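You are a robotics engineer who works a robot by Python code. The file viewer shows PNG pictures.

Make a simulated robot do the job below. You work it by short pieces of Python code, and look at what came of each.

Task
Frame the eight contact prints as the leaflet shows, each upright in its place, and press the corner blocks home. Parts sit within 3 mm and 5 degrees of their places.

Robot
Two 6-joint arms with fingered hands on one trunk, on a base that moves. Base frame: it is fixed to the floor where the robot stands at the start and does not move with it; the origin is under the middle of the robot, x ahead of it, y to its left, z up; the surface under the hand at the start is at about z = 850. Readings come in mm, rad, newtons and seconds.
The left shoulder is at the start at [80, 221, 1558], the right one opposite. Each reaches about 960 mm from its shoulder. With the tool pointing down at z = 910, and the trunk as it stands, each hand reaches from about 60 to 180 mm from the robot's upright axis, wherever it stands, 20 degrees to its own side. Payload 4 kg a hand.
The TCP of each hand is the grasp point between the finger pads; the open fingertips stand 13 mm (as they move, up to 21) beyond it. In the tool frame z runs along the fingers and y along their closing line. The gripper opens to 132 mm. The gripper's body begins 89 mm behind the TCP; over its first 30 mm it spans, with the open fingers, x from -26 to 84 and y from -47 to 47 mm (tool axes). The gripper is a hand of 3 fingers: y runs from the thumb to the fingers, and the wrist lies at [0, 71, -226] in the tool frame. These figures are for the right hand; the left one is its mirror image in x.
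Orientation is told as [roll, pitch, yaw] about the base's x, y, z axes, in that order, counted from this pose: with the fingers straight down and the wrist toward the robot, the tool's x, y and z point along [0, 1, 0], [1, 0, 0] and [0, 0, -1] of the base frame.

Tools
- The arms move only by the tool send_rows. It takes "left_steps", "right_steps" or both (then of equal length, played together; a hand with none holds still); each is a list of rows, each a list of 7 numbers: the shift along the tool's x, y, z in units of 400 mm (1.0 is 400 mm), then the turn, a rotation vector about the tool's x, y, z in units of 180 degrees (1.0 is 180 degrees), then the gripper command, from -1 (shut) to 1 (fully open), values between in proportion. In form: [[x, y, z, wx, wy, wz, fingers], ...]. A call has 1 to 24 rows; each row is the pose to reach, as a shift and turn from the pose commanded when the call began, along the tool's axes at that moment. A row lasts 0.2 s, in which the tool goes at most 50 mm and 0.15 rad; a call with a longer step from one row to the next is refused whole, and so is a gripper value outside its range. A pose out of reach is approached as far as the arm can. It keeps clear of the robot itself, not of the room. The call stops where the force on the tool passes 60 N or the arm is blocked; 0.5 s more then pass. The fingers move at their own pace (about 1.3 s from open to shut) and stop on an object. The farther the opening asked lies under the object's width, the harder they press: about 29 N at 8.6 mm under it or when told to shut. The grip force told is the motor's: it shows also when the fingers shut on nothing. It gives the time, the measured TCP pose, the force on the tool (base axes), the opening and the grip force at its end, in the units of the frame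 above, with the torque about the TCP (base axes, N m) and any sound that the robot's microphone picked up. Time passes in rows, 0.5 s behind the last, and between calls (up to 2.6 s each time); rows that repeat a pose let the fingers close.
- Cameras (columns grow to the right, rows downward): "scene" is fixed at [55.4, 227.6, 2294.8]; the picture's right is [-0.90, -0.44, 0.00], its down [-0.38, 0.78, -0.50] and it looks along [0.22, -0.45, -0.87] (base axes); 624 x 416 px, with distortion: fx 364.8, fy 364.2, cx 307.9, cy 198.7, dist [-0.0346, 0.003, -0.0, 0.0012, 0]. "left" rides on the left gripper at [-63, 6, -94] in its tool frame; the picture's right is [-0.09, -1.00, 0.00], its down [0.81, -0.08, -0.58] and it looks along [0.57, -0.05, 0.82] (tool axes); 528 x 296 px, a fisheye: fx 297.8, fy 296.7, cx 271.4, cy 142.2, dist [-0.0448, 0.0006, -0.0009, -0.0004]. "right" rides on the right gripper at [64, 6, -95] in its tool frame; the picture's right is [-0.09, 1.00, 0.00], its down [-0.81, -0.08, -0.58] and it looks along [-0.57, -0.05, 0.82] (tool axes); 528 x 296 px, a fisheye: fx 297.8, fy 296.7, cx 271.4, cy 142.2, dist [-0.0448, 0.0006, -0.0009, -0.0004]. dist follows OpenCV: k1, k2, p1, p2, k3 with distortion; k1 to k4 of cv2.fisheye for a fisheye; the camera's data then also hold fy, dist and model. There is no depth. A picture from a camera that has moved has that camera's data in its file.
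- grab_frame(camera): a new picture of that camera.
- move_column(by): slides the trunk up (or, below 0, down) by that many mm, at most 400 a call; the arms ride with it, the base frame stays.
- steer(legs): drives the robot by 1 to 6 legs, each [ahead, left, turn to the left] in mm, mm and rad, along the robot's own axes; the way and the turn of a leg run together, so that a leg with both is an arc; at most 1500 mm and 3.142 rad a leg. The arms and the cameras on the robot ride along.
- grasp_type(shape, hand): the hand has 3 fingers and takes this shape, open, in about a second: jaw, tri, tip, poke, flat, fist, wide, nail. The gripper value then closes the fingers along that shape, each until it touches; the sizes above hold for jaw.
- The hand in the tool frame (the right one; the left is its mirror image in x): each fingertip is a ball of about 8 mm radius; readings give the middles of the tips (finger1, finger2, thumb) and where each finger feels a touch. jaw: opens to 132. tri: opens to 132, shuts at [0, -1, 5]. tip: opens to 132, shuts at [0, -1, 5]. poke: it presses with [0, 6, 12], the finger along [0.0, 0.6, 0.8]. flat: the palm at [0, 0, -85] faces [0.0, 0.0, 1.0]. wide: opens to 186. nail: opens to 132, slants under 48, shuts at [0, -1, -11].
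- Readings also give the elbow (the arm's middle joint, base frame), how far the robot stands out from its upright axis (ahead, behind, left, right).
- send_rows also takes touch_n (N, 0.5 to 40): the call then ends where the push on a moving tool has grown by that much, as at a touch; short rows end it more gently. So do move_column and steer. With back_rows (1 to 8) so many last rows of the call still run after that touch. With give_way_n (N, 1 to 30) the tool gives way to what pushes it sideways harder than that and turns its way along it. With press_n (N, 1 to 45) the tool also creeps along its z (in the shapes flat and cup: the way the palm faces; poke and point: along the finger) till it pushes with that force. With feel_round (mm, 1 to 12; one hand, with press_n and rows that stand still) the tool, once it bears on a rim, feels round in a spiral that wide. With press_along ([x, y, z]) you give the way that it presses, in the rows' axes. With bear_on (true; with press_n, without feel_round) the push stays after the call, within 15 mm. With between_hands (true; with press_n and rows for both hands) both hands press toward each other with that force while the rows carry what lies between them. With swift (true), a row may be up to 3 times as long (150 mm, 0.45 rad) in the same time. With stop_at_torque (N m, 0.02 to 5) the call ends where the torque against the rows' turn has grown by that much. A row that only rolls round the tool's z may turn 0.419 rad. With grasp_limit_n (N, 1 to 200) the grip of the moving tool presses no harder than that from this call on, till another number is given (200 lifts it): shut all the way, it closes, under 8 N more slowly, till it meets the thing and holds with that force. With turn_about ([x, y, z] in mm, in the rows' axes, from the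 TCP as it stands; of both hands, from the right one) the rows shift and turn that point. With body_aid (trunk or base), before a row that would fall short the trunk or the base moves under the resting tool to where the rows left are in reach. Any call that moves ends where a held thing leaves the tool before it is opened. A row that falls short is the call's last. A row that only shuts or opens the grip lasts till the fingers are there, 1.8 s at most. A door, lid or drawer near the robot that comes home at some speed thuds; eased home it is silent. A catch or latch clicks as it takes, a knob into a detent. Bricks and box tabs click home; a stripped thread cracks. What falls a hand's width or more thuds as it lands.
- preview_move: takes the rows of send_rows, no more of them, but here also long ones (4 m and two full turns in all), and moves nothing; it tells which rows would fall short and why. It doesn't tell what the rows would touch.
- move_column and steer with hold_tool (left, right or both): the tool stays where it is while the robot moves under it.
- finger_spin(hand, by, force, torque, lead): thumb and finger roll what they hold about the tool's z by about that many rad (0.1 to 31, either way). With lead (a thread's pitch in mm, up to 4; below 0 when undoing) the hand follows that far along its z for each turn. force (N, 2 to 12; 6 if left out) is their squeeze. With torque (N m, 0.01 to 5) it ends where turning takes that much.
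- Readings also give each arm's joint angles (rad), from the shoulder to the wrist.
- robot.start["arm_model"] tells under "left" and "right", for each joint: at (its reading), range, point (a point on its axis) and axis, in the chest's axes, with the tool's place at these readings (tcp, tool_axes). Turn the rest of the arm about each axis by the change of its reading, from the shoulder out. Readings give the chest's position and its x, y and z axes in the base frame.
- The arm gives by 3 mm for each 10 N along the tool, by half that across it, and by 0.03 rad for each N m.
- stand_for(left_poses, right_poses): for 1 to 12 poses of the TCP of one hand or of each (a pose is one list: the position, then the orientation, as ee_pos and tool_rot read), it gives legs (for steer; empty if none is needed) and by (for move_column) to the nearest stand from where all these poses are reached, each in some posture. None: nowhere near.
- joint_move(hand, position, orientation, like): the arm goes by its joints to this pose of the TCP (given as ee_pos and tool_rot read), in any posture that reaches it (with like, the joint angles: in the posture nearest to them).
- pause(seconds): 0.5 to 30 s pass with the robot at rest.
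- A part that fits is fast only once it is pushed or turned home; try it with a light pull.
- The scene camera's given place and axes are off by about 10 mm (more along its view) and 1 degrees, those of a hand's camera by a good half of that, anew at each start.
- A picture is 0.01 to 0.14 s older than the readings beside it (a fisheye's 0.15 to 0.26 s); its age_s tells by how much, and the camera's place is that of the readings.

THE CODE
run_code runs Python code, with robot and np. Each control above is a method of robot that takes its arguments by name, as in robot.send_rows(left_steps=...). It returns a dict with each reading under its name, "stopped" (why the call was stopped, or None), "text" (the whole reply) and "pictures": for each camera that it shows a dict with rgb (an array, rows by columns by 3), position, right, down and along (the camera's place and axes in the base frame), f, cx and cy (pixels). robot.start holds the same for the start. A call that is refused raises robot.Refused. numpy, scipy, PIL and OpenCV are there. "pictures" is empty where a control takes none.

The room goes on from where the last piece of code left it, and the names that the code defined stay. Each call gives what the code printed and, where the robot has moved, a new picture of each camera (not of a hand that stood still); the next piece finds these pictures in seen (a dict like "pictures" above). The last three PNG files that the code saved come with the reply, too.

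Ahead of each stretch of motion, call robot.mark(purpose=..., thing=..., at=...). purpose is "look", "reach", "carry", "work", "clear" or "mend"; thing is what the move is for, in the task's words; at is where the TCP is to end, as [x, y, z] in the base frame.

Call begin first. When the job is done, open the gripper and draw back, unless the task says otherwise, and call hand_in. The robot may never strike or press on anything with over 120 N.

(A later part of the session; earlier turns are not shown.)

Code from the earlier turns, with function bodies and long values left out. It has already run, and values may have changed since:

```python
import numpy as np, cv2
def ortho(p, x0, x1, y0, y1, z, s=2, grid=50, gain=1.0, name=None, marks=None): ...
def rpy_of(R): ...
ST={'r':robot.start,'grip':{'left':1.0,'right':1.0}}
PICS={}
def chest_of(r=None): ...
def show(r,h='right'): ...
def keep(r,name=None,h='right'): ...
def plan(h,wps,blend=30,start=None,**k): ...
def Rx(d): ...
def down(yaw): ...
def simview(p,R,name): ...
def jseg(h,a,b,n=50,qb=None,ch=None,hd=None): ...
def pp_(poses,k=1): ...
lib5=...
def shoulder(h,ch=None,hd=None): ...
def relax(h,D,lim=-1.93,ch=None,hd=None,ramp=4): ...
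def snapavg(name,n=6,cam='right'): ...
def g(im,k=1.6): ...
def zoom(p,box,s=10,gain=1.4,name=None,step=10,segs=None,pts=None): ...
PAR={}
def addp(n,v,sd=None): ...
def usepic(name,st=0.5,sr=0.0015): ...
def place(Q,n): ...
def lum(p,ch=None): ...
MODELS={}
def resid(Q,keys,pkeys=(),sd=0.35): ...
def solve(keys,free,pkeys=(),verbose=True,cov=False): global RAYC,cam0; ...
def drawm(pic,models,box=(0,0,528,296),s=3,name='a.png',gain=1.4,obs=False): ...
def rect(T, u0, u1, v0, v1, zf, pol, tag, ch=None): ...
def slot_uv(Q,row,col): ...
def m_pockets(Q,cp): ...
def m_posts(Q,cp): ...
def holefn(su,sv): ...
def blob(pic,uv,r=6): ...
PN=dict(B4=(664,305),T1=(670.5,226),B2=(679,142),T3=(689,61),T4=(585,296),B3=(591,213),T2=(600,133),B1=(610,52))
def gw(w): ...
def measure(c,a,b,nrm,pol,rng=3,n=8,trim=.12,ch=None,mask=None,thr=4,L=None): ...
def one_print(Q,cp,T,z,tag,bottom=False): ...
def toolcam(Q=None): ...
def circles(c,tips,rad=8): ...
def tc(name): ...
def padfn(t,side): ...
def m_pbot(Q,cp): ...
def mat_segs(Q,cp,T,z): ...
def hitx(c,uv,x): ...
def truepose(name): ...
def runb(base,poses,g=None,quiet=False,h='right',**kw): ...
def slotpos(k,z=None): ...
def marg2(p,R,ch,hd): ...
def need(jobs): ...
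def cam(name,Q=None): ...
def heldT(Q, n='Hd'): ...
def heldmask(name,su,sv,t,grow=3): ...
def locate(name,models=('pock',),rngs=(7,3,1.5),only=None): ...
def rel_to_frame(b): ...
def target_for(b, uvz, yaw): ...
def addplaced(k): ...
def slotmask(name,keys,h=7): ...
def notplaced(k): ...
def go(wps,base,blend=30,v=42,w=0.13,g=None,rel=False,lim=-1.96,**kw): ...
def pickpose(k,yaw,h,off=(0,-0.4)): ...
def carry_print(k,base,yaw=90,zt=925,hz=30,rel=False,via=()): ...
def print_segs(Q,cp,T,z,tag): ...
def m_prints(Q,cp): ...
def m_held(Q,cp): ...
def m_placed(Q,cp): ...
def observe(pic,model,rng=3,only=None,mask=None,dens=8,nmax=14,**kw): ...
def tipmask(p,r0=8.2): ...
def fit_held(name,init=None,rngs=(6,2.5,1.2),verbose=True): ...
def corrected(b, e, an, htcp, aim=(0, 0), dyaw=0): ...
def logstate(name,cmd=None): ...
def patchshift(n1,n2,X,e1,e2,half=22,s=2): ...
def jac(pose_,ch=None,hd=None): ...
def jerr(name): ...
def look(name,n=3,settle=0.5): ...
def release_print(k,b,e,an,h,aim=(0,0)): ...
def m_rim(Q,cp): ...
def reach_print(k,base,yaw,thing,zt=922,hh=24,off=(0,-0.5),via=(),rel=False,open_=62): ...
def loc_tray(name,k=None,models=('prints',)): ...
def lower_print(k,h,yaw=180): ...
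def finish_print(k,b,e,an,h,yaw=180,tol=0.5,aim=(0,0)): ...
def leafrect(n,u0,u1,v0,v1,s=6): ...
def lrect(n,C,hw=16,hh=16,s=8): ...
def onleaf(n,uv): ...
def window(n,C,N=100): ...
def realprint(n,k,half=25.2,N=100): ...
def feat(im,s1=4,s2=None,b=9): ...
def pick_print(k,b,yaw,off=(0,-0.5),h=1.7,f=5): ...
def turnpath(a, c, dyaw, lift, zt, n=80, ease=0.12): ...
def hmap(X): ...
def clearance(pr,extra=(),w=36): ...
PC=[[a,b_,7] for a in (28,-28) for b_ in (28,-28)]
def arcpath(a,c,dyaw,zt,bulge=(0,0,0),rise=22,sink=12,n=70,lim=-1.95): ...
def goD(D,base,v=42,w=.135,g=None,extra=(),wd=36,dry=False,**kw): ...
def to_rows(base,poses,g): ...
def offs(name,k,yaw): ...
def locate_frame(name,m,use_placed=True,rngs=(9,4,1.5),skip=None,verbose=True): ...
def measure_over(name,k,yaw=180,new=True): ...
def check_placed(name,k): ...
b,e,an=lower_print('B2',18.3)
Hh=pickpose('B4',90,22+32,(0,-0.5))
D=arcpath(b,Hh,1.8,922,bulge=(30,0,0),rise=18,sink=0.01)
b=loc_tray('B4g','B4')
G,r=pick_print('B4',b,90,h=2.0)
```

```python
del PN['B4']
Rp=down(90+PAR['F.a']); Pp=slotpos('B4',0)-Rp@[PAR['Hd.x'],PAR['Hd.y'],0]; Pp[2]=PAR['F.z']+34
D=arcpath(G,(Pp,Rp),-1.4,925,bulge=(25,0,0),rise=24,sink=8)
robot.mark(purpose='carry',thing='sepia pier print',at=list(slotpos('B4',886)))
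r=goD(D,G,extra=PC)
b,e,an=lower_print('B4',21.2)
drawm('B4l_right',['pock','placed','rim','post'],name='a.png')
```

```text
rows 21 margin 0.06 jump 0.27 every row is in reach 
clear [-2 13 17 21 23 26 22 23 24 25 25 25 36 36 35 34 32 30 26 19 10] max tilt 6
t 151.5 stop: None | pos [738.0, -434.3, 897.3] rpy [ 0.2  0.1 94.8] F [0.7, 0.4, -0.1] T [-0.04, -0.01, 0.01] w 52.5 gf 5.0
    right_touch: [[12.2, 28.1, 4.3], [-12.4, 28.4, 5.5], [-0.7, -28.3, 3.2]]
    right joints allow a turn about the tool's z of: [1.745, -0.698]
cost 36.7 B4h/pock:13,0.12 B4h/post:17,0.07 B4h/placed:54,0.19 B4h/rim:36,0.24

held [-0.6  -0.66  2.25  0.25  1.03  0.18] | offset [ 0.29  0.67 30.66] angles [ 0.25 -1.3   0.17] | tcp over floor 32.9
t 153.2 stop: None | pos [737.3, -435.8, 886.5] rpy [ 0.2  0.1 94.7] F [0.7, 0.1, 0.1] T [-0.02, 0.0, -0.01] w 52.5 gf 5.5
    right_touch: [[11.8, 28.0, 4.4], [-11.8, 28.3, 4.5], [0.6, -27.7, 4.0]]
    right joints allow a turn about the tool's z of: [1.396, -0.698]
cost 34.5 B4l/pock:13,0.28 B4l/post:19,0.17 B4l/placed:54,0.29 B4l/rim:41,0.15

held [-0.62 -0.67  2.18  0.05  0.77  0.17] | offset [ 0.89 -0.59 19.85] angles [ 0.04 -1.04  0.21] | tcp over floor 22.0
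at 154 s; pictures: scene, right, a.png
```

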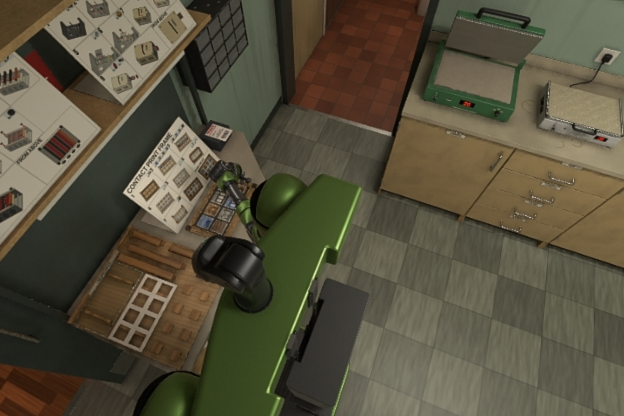

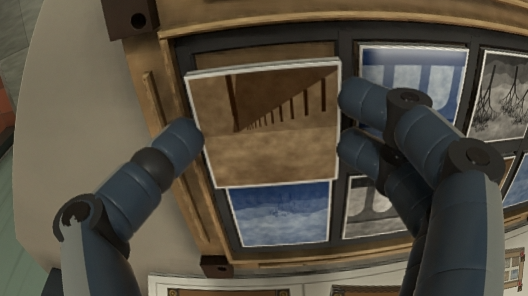

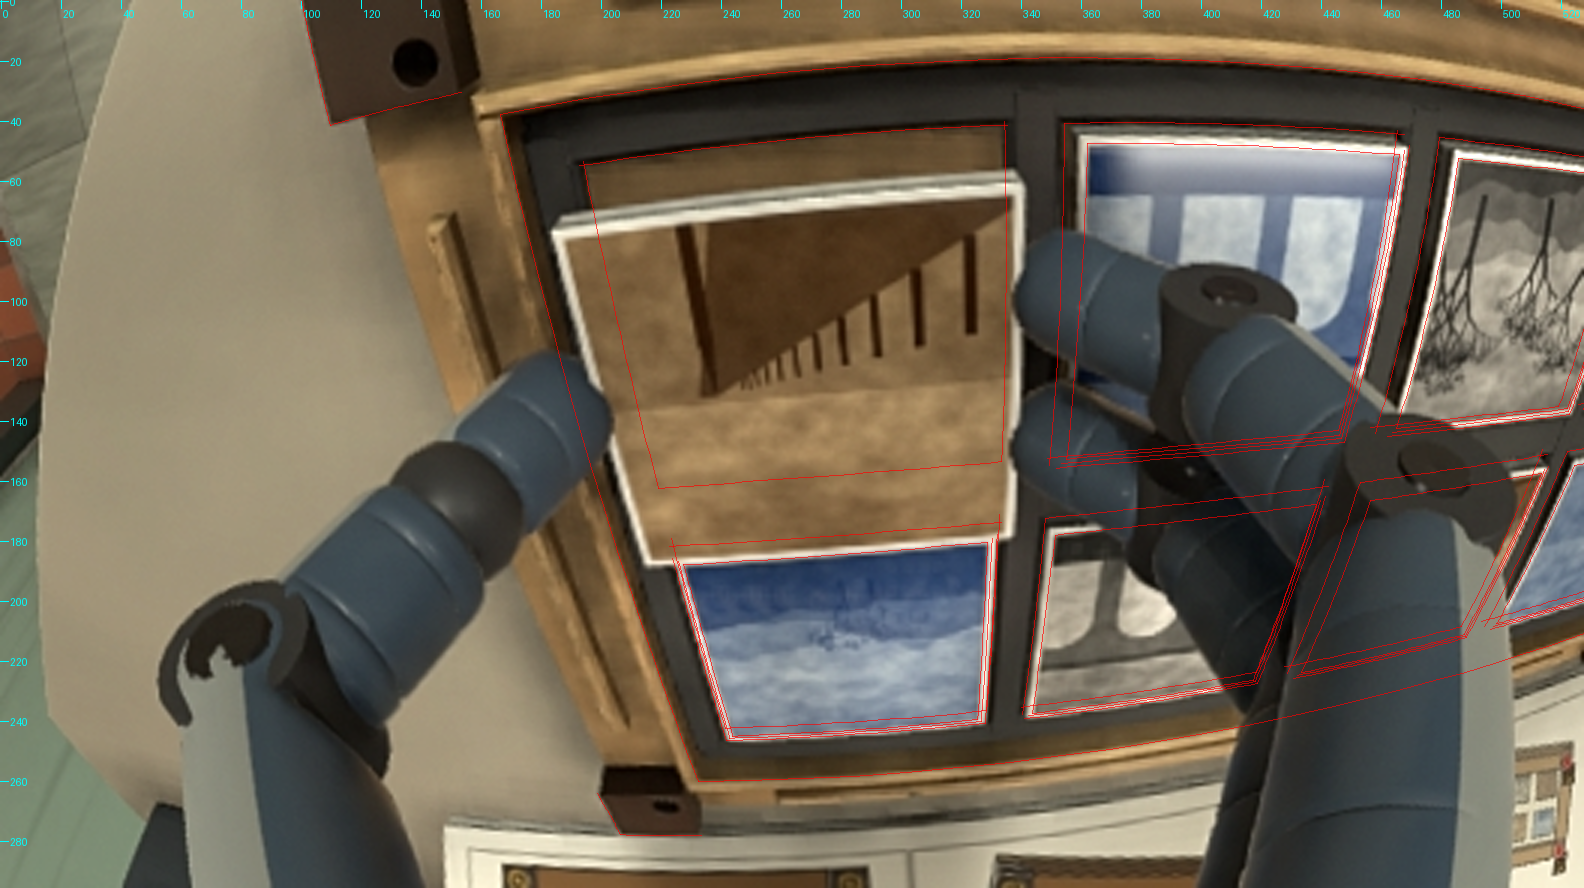

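```python
b=finish_print('B4',b,e,an,21.3)
```

```text
cost 32.0 B4t0/pock:13,0.34 B4t0/post:20,0.12 B4t0/placed:54,0.40 B4t0/rim:40,0.22

held [-0.59 -0.73  2.28  0.5  -0.53  0.34] | offset [ 0.93 -0.97 18.96] angles [ 0.28  0.67 -0.46] | tcp over floor 21.2
   F [-0.1, -0.1, 0.6]
cost 34.2 B4t1/pock:11,0.19 B4t1/post:20,0.18 B4t1/placed:53,0.29 B4t1/rim:60,0.25

held [-0.54 -0.73  2.27  0.39 -0.25  0.29] | offset [-0.8   0.3  18.51] angles [0.29 0.34 0.07] | tcp over floor 20.8
   F [0.5, 0.5, 0.9]
cost 27.0 B4t2/pock:11,0.21 B4t2/post:20,0.11 B4t2/placed:54,0.19 B4t2/rim:61,0.24

held [-0.64 -0.78  2.25  0.15 -0.88  0.23] | offset [ 0.28 -0.09 19.13] angles [-0.01  0.97  0.14] | tcp over floor 21.4
   F [0.2, -0.1, 0.5]
t 157.7 stop: None | pos [737.2, -433.9, 885.7] rpy [-0.1 -0.1 94.7] F [0.2, -0.3, 0.4] T [-0.04, 0.02, -0.05] w 60.2 gf 0.2
    right joints allow a turn about the tool's z of: [1.396, -0.698]
cost 44.4 B4r/placed:133,0.31
B4p.u=0.28(0.05) B4p.v=-0.01(0.03) B4p.a=-0.49(0.08) B4p.z=4.08(0.09) B4p.tu=-0.03(0.06) B4p.tv=0.06(0.10)
true [ 735.99 -433.12  886.33] [-0.1  -0.18 94.8 ] read [ 737.2 -433.9  885.7]
at 158 s; pictures: scene, right, a.png
```

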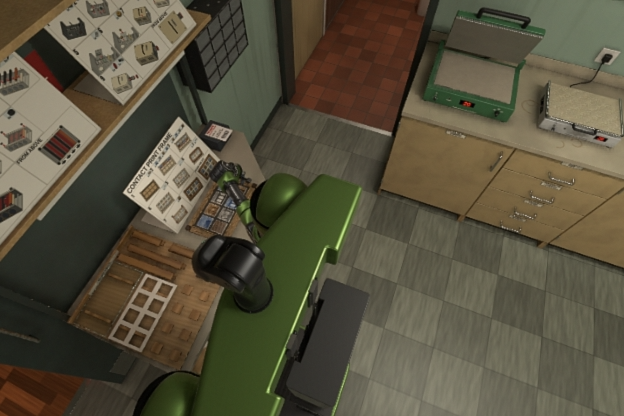

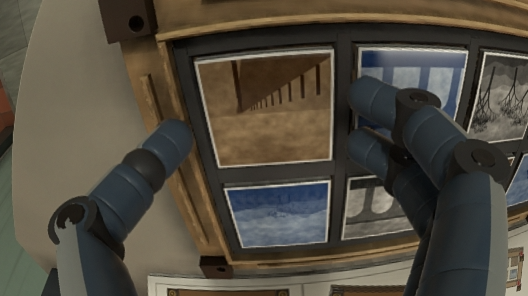

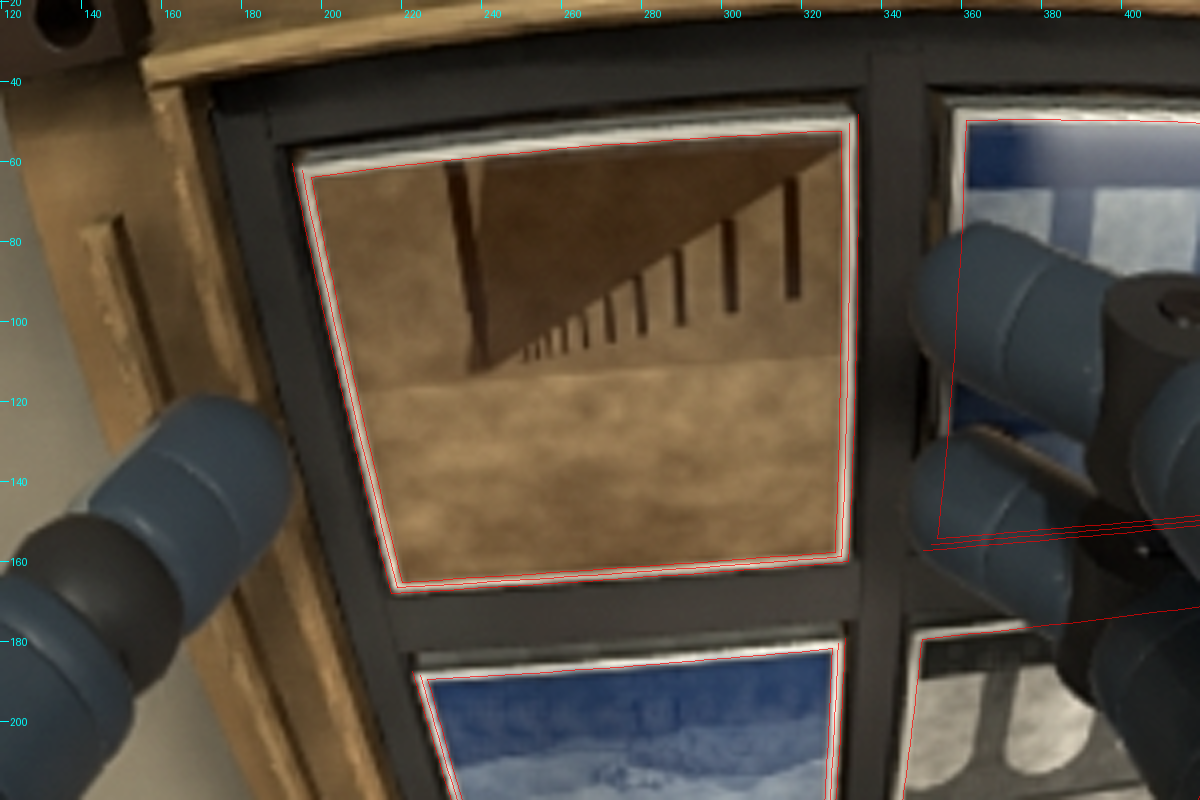

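```python
def mat_segs(Q,cp,T,z):
    o=rect(T,-Q['M.su'],Q['M.su'],-Q['M.sv'],Q['M.sv'],lambda m,N: z if (cp-m)@N<0 else None,-1,'o',(0,0,1)); w=Q['M.w']
    for r_ in range(2):
        for c_ in range(4):
            u,v=slot_uv(Q,r_,c_)
            o.update(rect(T,u-w,u+w,v-w,v+w,lambda m,N: z if (cp-m)@N>0 else None,1,'w%d%d'%(r_,c_),(0,0,1)))
    return o
MP=['H1_right','W2_right','G1_right','T2g_right','T1g_right','T1g2_right','B2g_right','B4g_right','T4g_right','B1g_right']
for rng in (2.5,1.5):
    print([observe(n,'mat',rng,thr=10,mask=tipmask(PICS[n],11)) for n in MP])
    solve([(n,'mat') for n in MP],['M.x','M.y','M.z','M.a','M.su','M.sv','M.w'])
c=cam('T1g2_right'); T=place(PAR,'M'); su_,sv_=PAR['M.su'],PAR['M.sv']
segs=[(T(-su_,-20,PAR['M.z']-t),T(-su_,-10+8*t,PAR['M.z']-t)) for t in (0,1,2,3)]+[(T(-9.6,10,PAR['M.z']-t),T(-9.6,16+6*t,PAR['M.z']-t)) for t in (0,1,2,3)]
zoom(c,(200,180,350,280),9,1.6,'a.png',10,segs)
ortho(cam('H1_right'),850,1060,40,400,878,s=3,grid=20,gain=2,name='b.png')
ortho(PICS['drive1_left'],700,1060,290,400,878,s=3,grid=20,gain=1.5,name='c.png')
```

```text
[68, 96, 25, 44, 72, 66, 65, 65, 36, 25]
cost 238.8 H1/mat:68,0.38 W2/mat:96,0.33 G1/mat:25,0.40 T2g/mat:44,0.36 T1g/mat:72,0.21 T1g2/mat:66,0.50 B2g/mat:65,0.61 B4g/mat:65,0.40 T4g/mat:36,0.83 B1g/mat:25,0.32
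M.a=5.82(0.02) M.z=877.42(0.05) M.su=73.78(0.19) M.sv=134.44(0.06) M.w=24.80(0.04) M.x=789.00(0.05) M.y=201.12(0.03)
[67, 97, 25, 44, 71, 66, 66, 65, 37, 27]
cost 236.1 H1/mat:67,0.42 W2/mat:97,0.31 G1/mat:25,0.42 T2g/mat:44,0.32 T1g/mat:71,0.29 T1g2/mat:66,0.46 B2g/mat:66,0.57 B4g/mat:65,0.46 T4g/mat:37,0.76 B1g/mat:27,0.30
M.a=5.82(0.02) M.z=877.43(0.05) M.su=73.75(0.18) M.sv=134.46(0.06) M.w=24.81(0.04) M.x=789.00(0.05) M.y=201.12(0.03)
at 158 s; pictures: a.png, b.png, c.png
```

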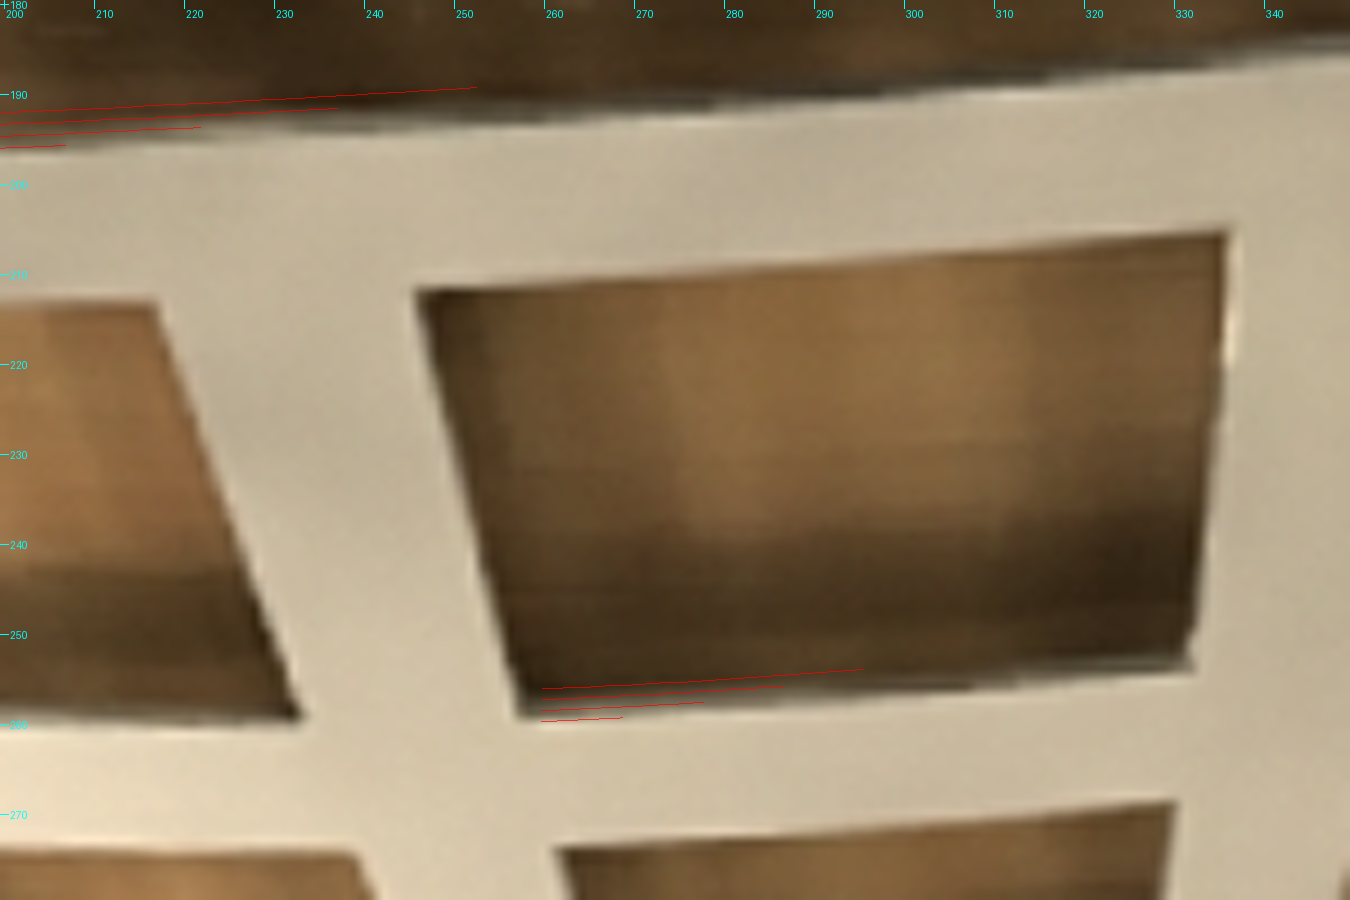

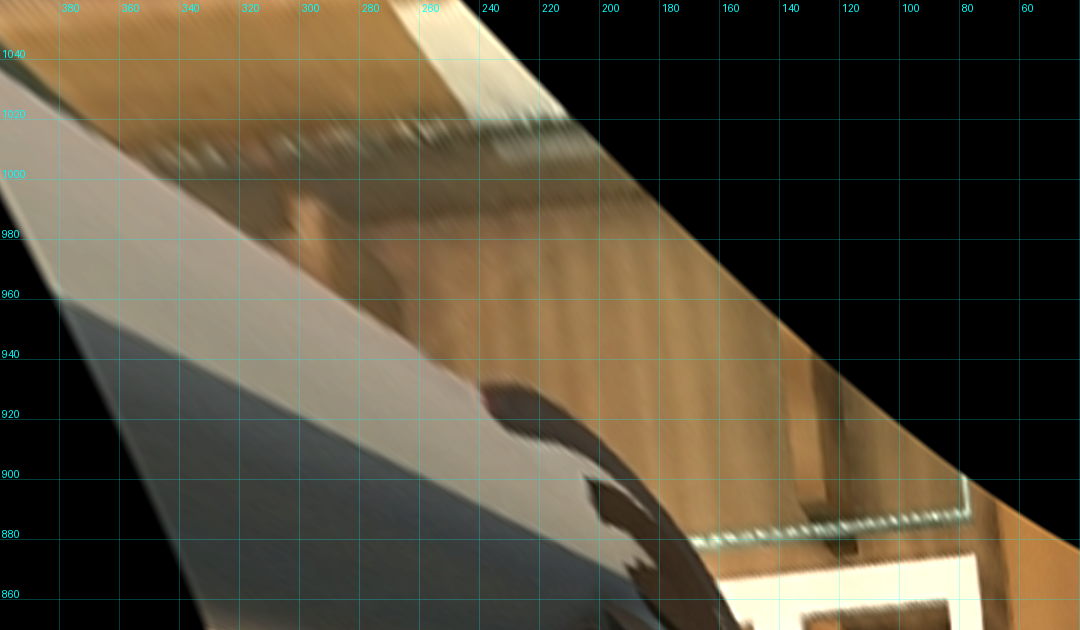

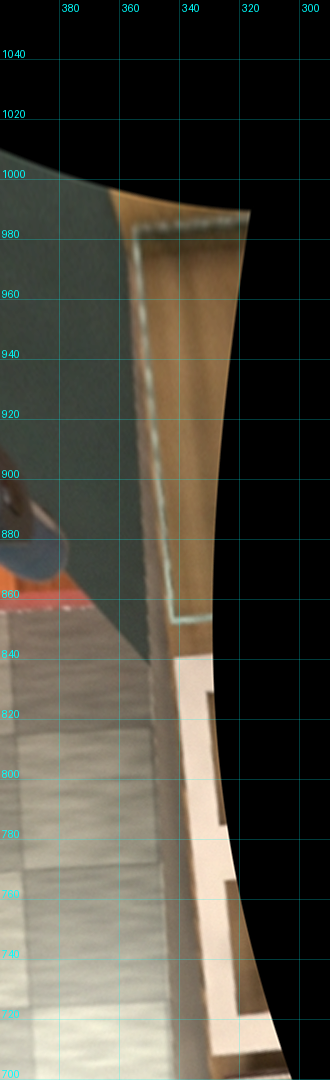

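```python
AL=137.4; MOFF=np.array([-4.6,4.9])
def matpose(h): return place(PAR,'M')(*MOFF,PAR['M.z']+h),down(PAR['M.a']+AL)
ch0,hd0=chest_of()
Rput=down(PAR['F.a']+AL); Pput=place(PAR,'F')(*MOFF,PAR['F.z']+18)
print([round(marg2(*matpose(h),ch0,hd0),2) for h in (1,30,50)],[round(marg2(Pput+[0,0,h],Rput,ch0,hd0),2) for h in (0,20,50)])
Hh=matpose(34)
D=arcpath(b,Hh,PAR['M.a']+AL-94.8,935,bulge=(0,0,0),rise=18,sink=6)
robot.mark(purpose='reach',thing='mat',at=list(matpose(1)[0]))
r=goD(D,b,wd=40,g=gw(56))
p=look('Mg')
for rng in (9,4,1.5):
    observe('Mg_right','mat',rng,thr=10); solve([('Mg_right','mat')],['Mg_right.*'],verbose=rng==1.5)
b=truepose('Mg_right'); print(b[0],np.degrees(rpy_of(b[1])),ST['r']['right_fingertips'])
drawm('Mg_right',['mat'],name='a.png')
```

```text
[np.float64(0.68), np.float64(0.66), np.float64(0.61)] [np.float64(0.19), np.float64(0.18), np.float64(0.16)]
rows 19 margin 0.49 jump 0.11 every row is in reach 
clear [13 26 32 36 39 41 43 44 35 35 36 36 36 35 39 37 33 26 17] max tilt 0
t 163.4 stop: None | pos [787.6, 204.2, 910.2] rpy [  0.2   0.  143.2] F [-0.3, 0.3, 0.0] T [-0.03, 0.0, -0.02] w 56.3 gf 0.0
    right joints allow a turn about the tool's z of: [0.698, -1.047]
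cost 10.7 Mg/mat:68,0.14

[787.19 205.08 910.87] [  0.2    0.14 143.3 ] [[12.7, 34.8, 5.8], [-11.6, 35.6, 4.8], [0.2, -37.2, 4.7]]
at 164 s; pictures: scene, right, a.png
```

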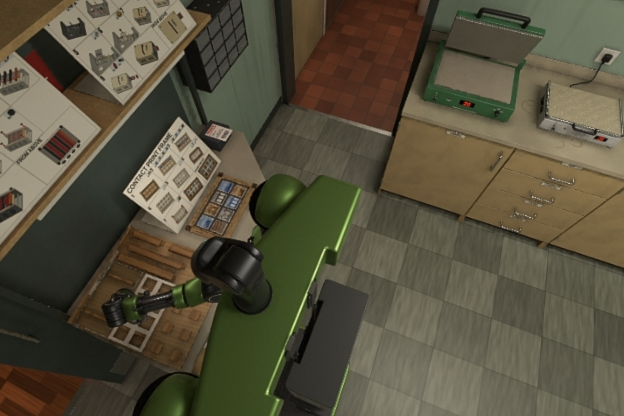

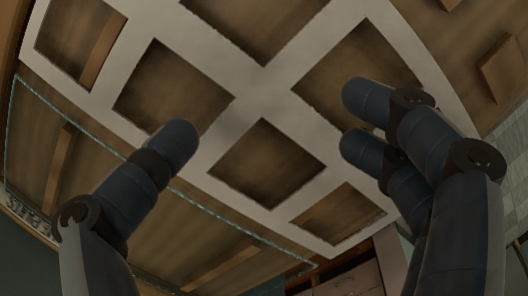

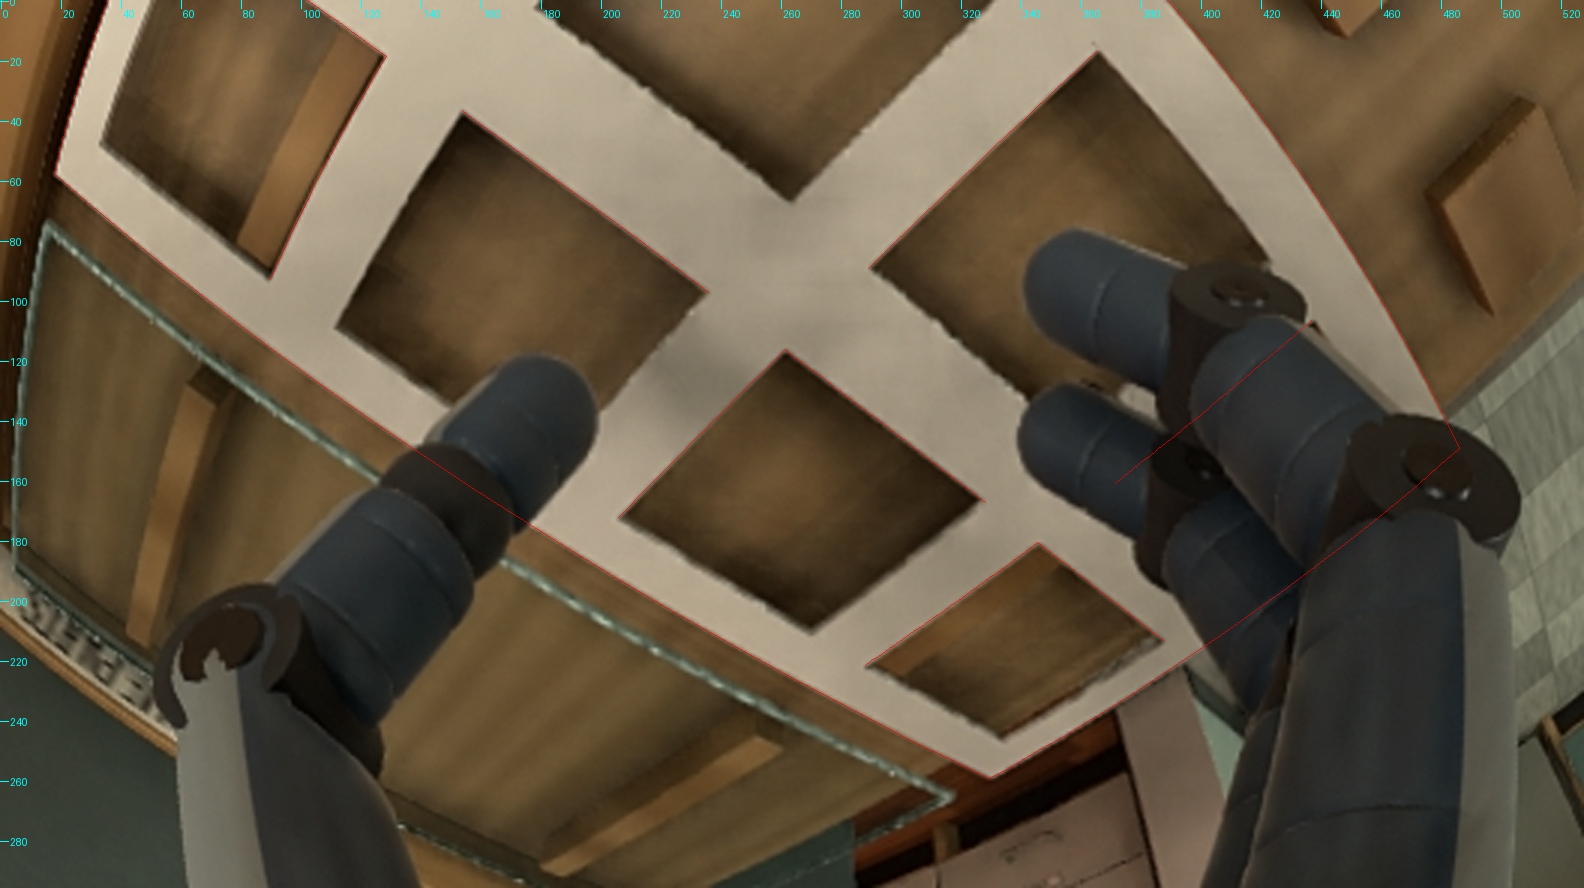

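```python
def m_heldmat(Q,cp):
    o_,Rm=heldT(Q); T=lambda u,v,z:o_+Rm@np.array([u,v,z]); return mat_segs(Q,cp,T,0)
MODELS['heldmat']=m_heldmat
def fit_any(name,model,init=None,rngs=(6,2.5,1.2),verbose=True,sds=(10,5,3,3,3,4),thr=8,r0=9.5,**kw):
    PICS[name+'_tool']=dict(PICS[name+'_right']); m=tipmask(PICS[name+'_tool'],r0)
    if init is not None:
        for k,v,sd in zip('xyzpqa',init,sds): addp('Hd.'+k,v,sd)
    for rng in rngs:
        n=observe(name+'_tool',model,rng,mask=m,dens=4,nmax=40,trim=.05,thr=thr,**kw); solve([(name+'_tool',model)],['Hd.*'],verbose=verbose and rng==rngs[-1])
    return heldT(PAR)
G=matpose(1.0)
pr=plan('right',[(G[0]+[0,0,16],G[1]),G],blend=5,start=b,v=11)
r=runb(b,pr); look('Md'); fit_any('Md','heldmat',(0.5,-6.7,1,0,0,-132.6))
drawm('Md_tool',['heldmat'],name='a.png')
```

```text
t 165.4 stop: None | pos [784.7, 204.6, 879.4] rpy [  0.2   0.  143.2] F [0.1, -0.7, -1.1] T [-0.02, 0.03, 0.0] w 56.3 gf 0.0
    right joints allow a turn about the tool's z of: [0.524, -1.047]
cost 23.3 M/heldmat:148,0.15
Hd.x=0.50(0.04) Hd.y=-8.27(0.03) Hd.z=2.34(0.06) Hd.p=0.23(0.03) Hd.q=0.04(0.05) Hd.a=-132.52(0.03)
at 166 s; pictures: scene, right, a.png
```

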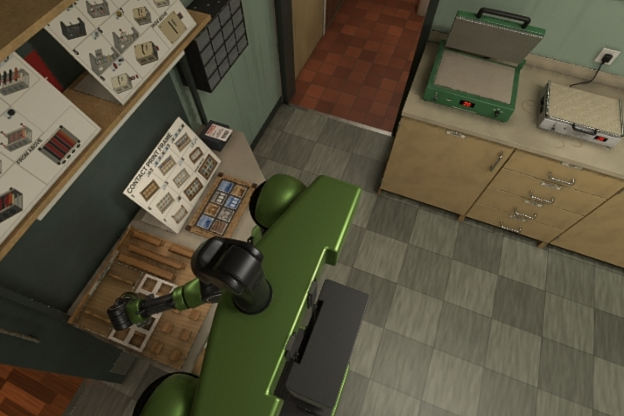

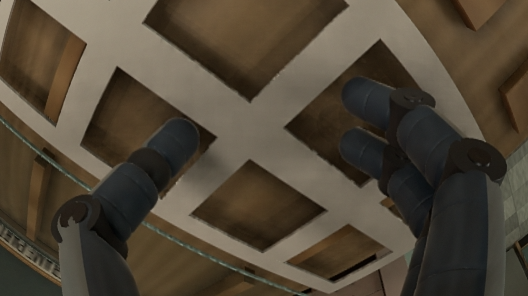

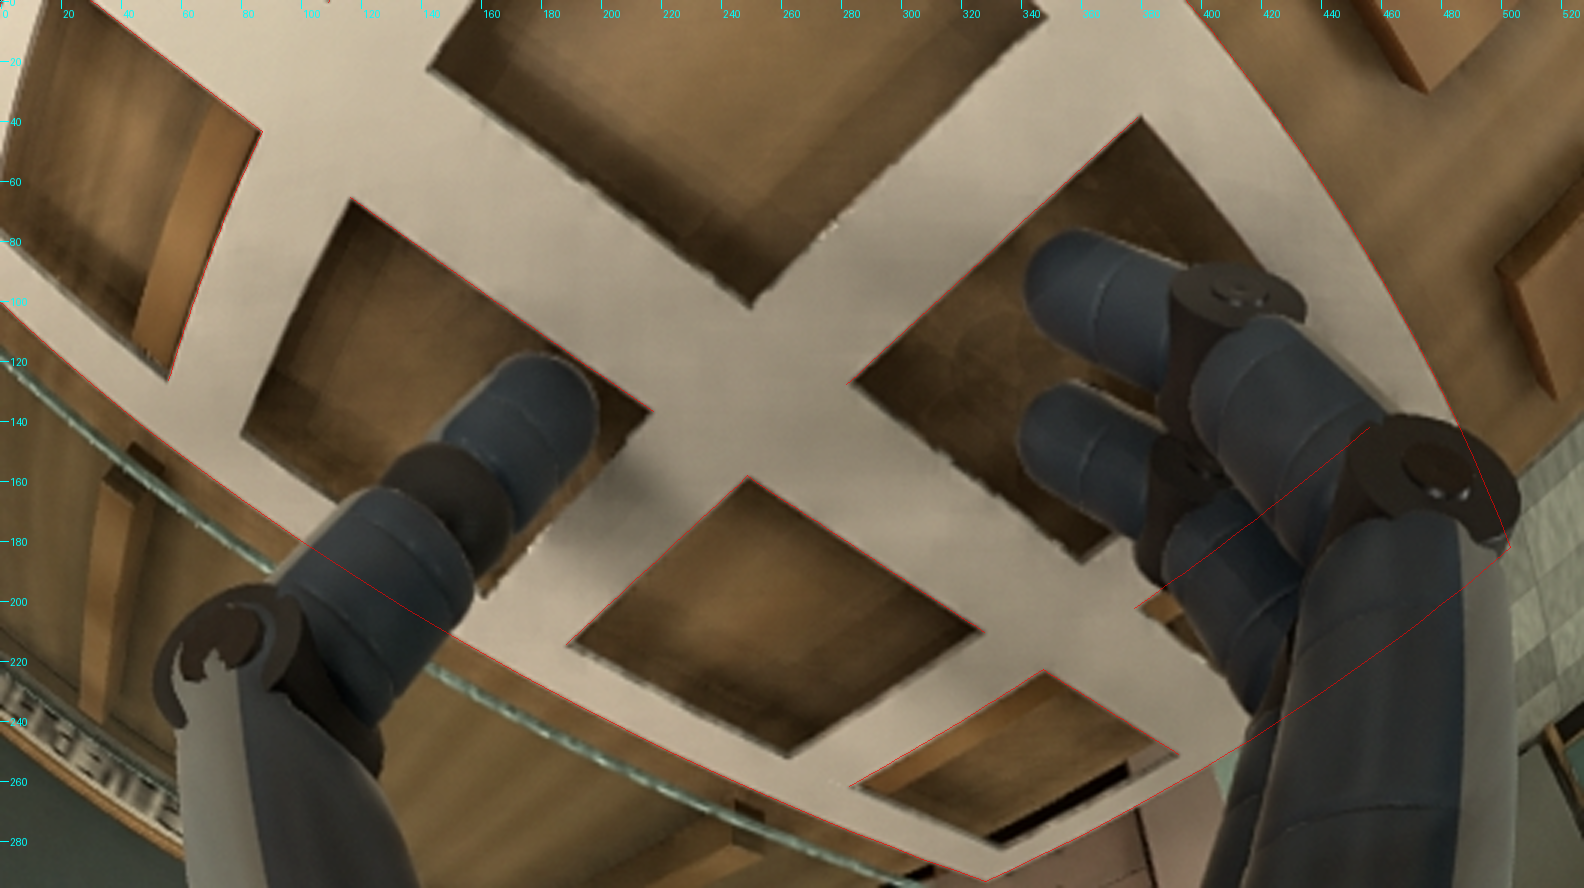

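```python
G2=(G[0]+G[1]@[0,-1.3,1.1],G[1])
r=runb(G,[G2]*4,g=[gw(56)]*3+[-1],grasp_limit_n=5); print(r['right_fingertips'])
look('Mc'); fit_any('Mc','heldmat',(0.5,-6.7,1,0,0,-132.6)); show(ST['r'])
drawm('Mc_tool',['heldmat'],name='a.png')
```

```text
t 167.6 stop: None | pos [785.8, 205.9, 878.2] rpy [  0.2   0.  143.2] F [0.2, -0.2, 0.2] T [0.0, -0.01, 0.03] w 40.4 gf 5.1
    right_touch: [[16.4, 23.0, 1.8], [-15.5, 23.6, 1.4], [1.2, -22.6, 3.2]]
    right joints allow a turn about the tool's z of: [0.524, -1.047]
[[12.1, 26.8, 5.5], [-11.8, 28.1, 5.3], [0.0, -28.9, 3.5]]
cost 28.4 M/heldmat:137,0.16
Hd.x=0.80(0.04) Hd.y=-4.61(0.03) Hd.z=-3.06(0.05) Hd.p=2.03(0.03) Hd.q=-4.16(0.05) Hd.a=-133.75(0.03)
t 168.1 stop: None | pos [786.0, 206.0, 878.4] rpy [  0.2   0.1 143.3] F [0.7, 0.0, 0.3] T [-0.01, -0.02, 0.06] w 38.4 gf 5.1
    right_touch: [[14.9, 22.2, -2.2], [-15.0, 25.4, -0.7], [2.0, -22.5, 1.5]]
at 168 s; pictures: scene, right, a.png
```

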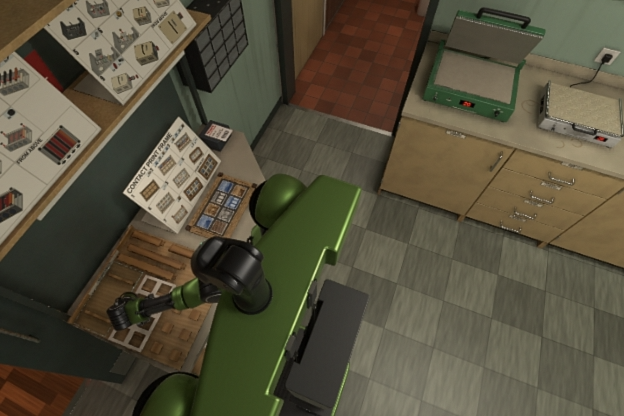

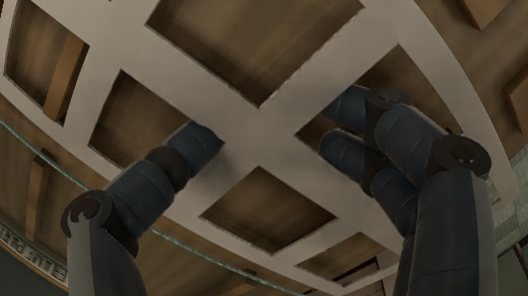

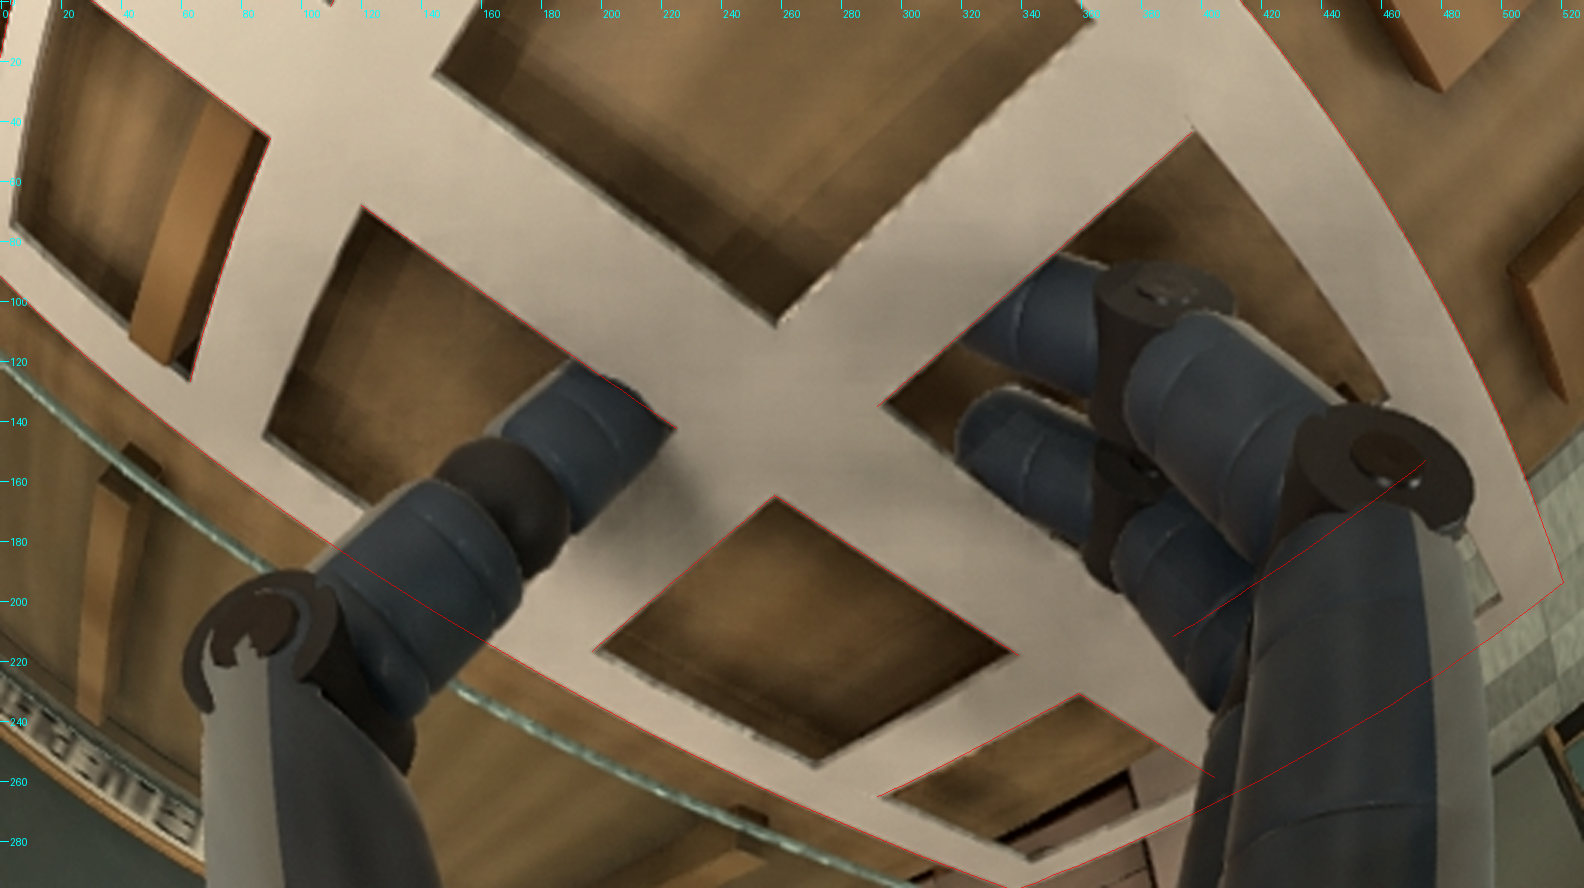

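```python
look('Mc2',settle=0); fit_any('Mc2','heldmat',rngs=(12,6,2.5,1.2))
drawm('Mc2_tool',['heldmat'],name='a.png')
o_,Rm=heldT(PAR); print([np.round(o_+Rm@np.array([a,b_,0]),1) for a in (74,-74) for b_ in (134,-134)])
```

```text
cost 27.6 Mc/heldmat:137,0.15
Hd.x=0.79(0.04) Hd.y=-4.60(0.03) Hd.z=-3.06(0.05) Hd.p=2.03(0.03) Hd.q=-4.15(0.05) Hd.a=-133.75(0.03)
[array([-147.2,   34.4,   -2.4]), array([  46.7, -150.3,    7. ]), array([-45.1, 141.1, -13.1]), array([148.8, -43.7,  -3.7])]
at 168 s; pictures: a.png
```

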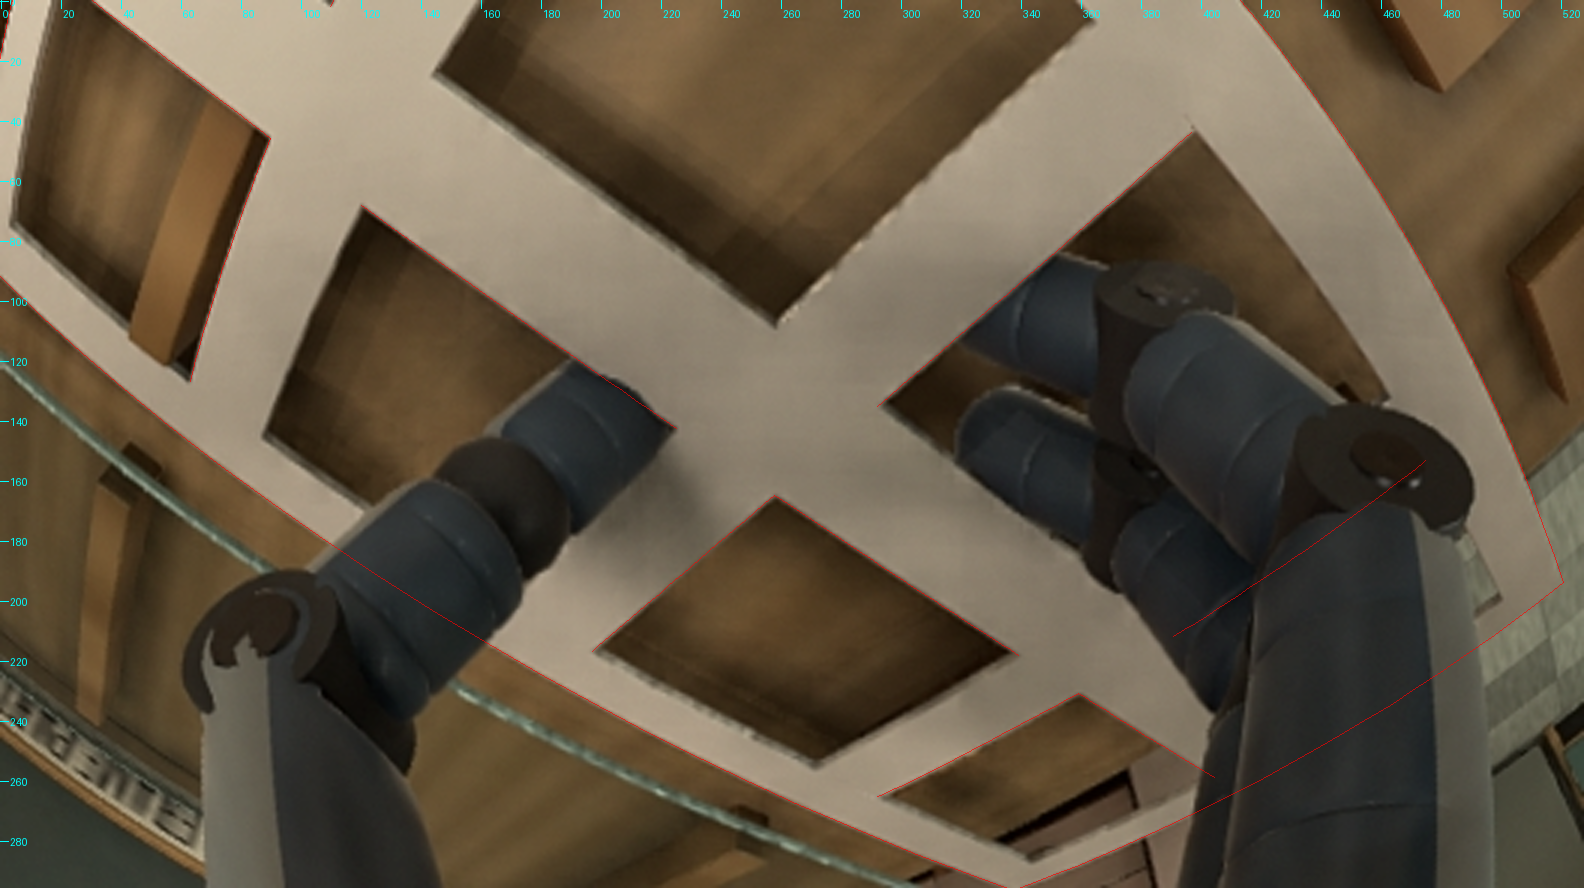

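```python
robot.mark(purpose='mend',thing='mat',at=list(G2[0]+[0,0,1]))
G3=(G2[0]+G2[1]@[0,0,-0.9],G2[1]@Rx(-1.1))
r=runb(G2,[G2,G3,G3],g=gw(50)); look('Md2'); fit_any('Md2','heldmat',(0.5,-6,2,0,0,-133),rngs=(12,6,2.5,1.2))
def matz(x,y):
    o_,Rm=heldT(PAR); n=Rm[:,2]; return o_[2]-(n[0]*(x-o_[0])+n[1]*(y-o_[1]))/n[2]
print('mat top at f1,f2,thumb',matz(16,23),matz(-16,23),matz(0,-23),ST['r']['right_fingertips'])
drawm('Md2_tool',['heldmat'],name='a.png')
```

```text
t 169.9 stop: None | pos [785.0, 206.2, 877.4] rpy [  0.1  -1.4 143.1] F [0.4, 0.1, -0.7] T [0.01, 0.01, 0.02] w 50.0 gf 0.1
    right joints allow a turn about the tool's z of: [0.524, -1.047]
cost 25.8 Md/heldmat:143,0.15
Hd.x=0.97(0.04) Hd.y=-6.95(0.03) Hd.z=1.06(0.06) Hd.p=-0.81(0.03) Hd.q=1.12(0.05) Hd.a=-133.54(0.02)
mat top at f1,f2,thumb 1.8200979091577825 1.7183790592570194 0.6687146695926602 [[12.0, 31.2, 4.4], [-12.1, 32.5, 4.7], [0.6, -34.3, 4.0]]
at 170 s; pictures: scene, right, a.png
```

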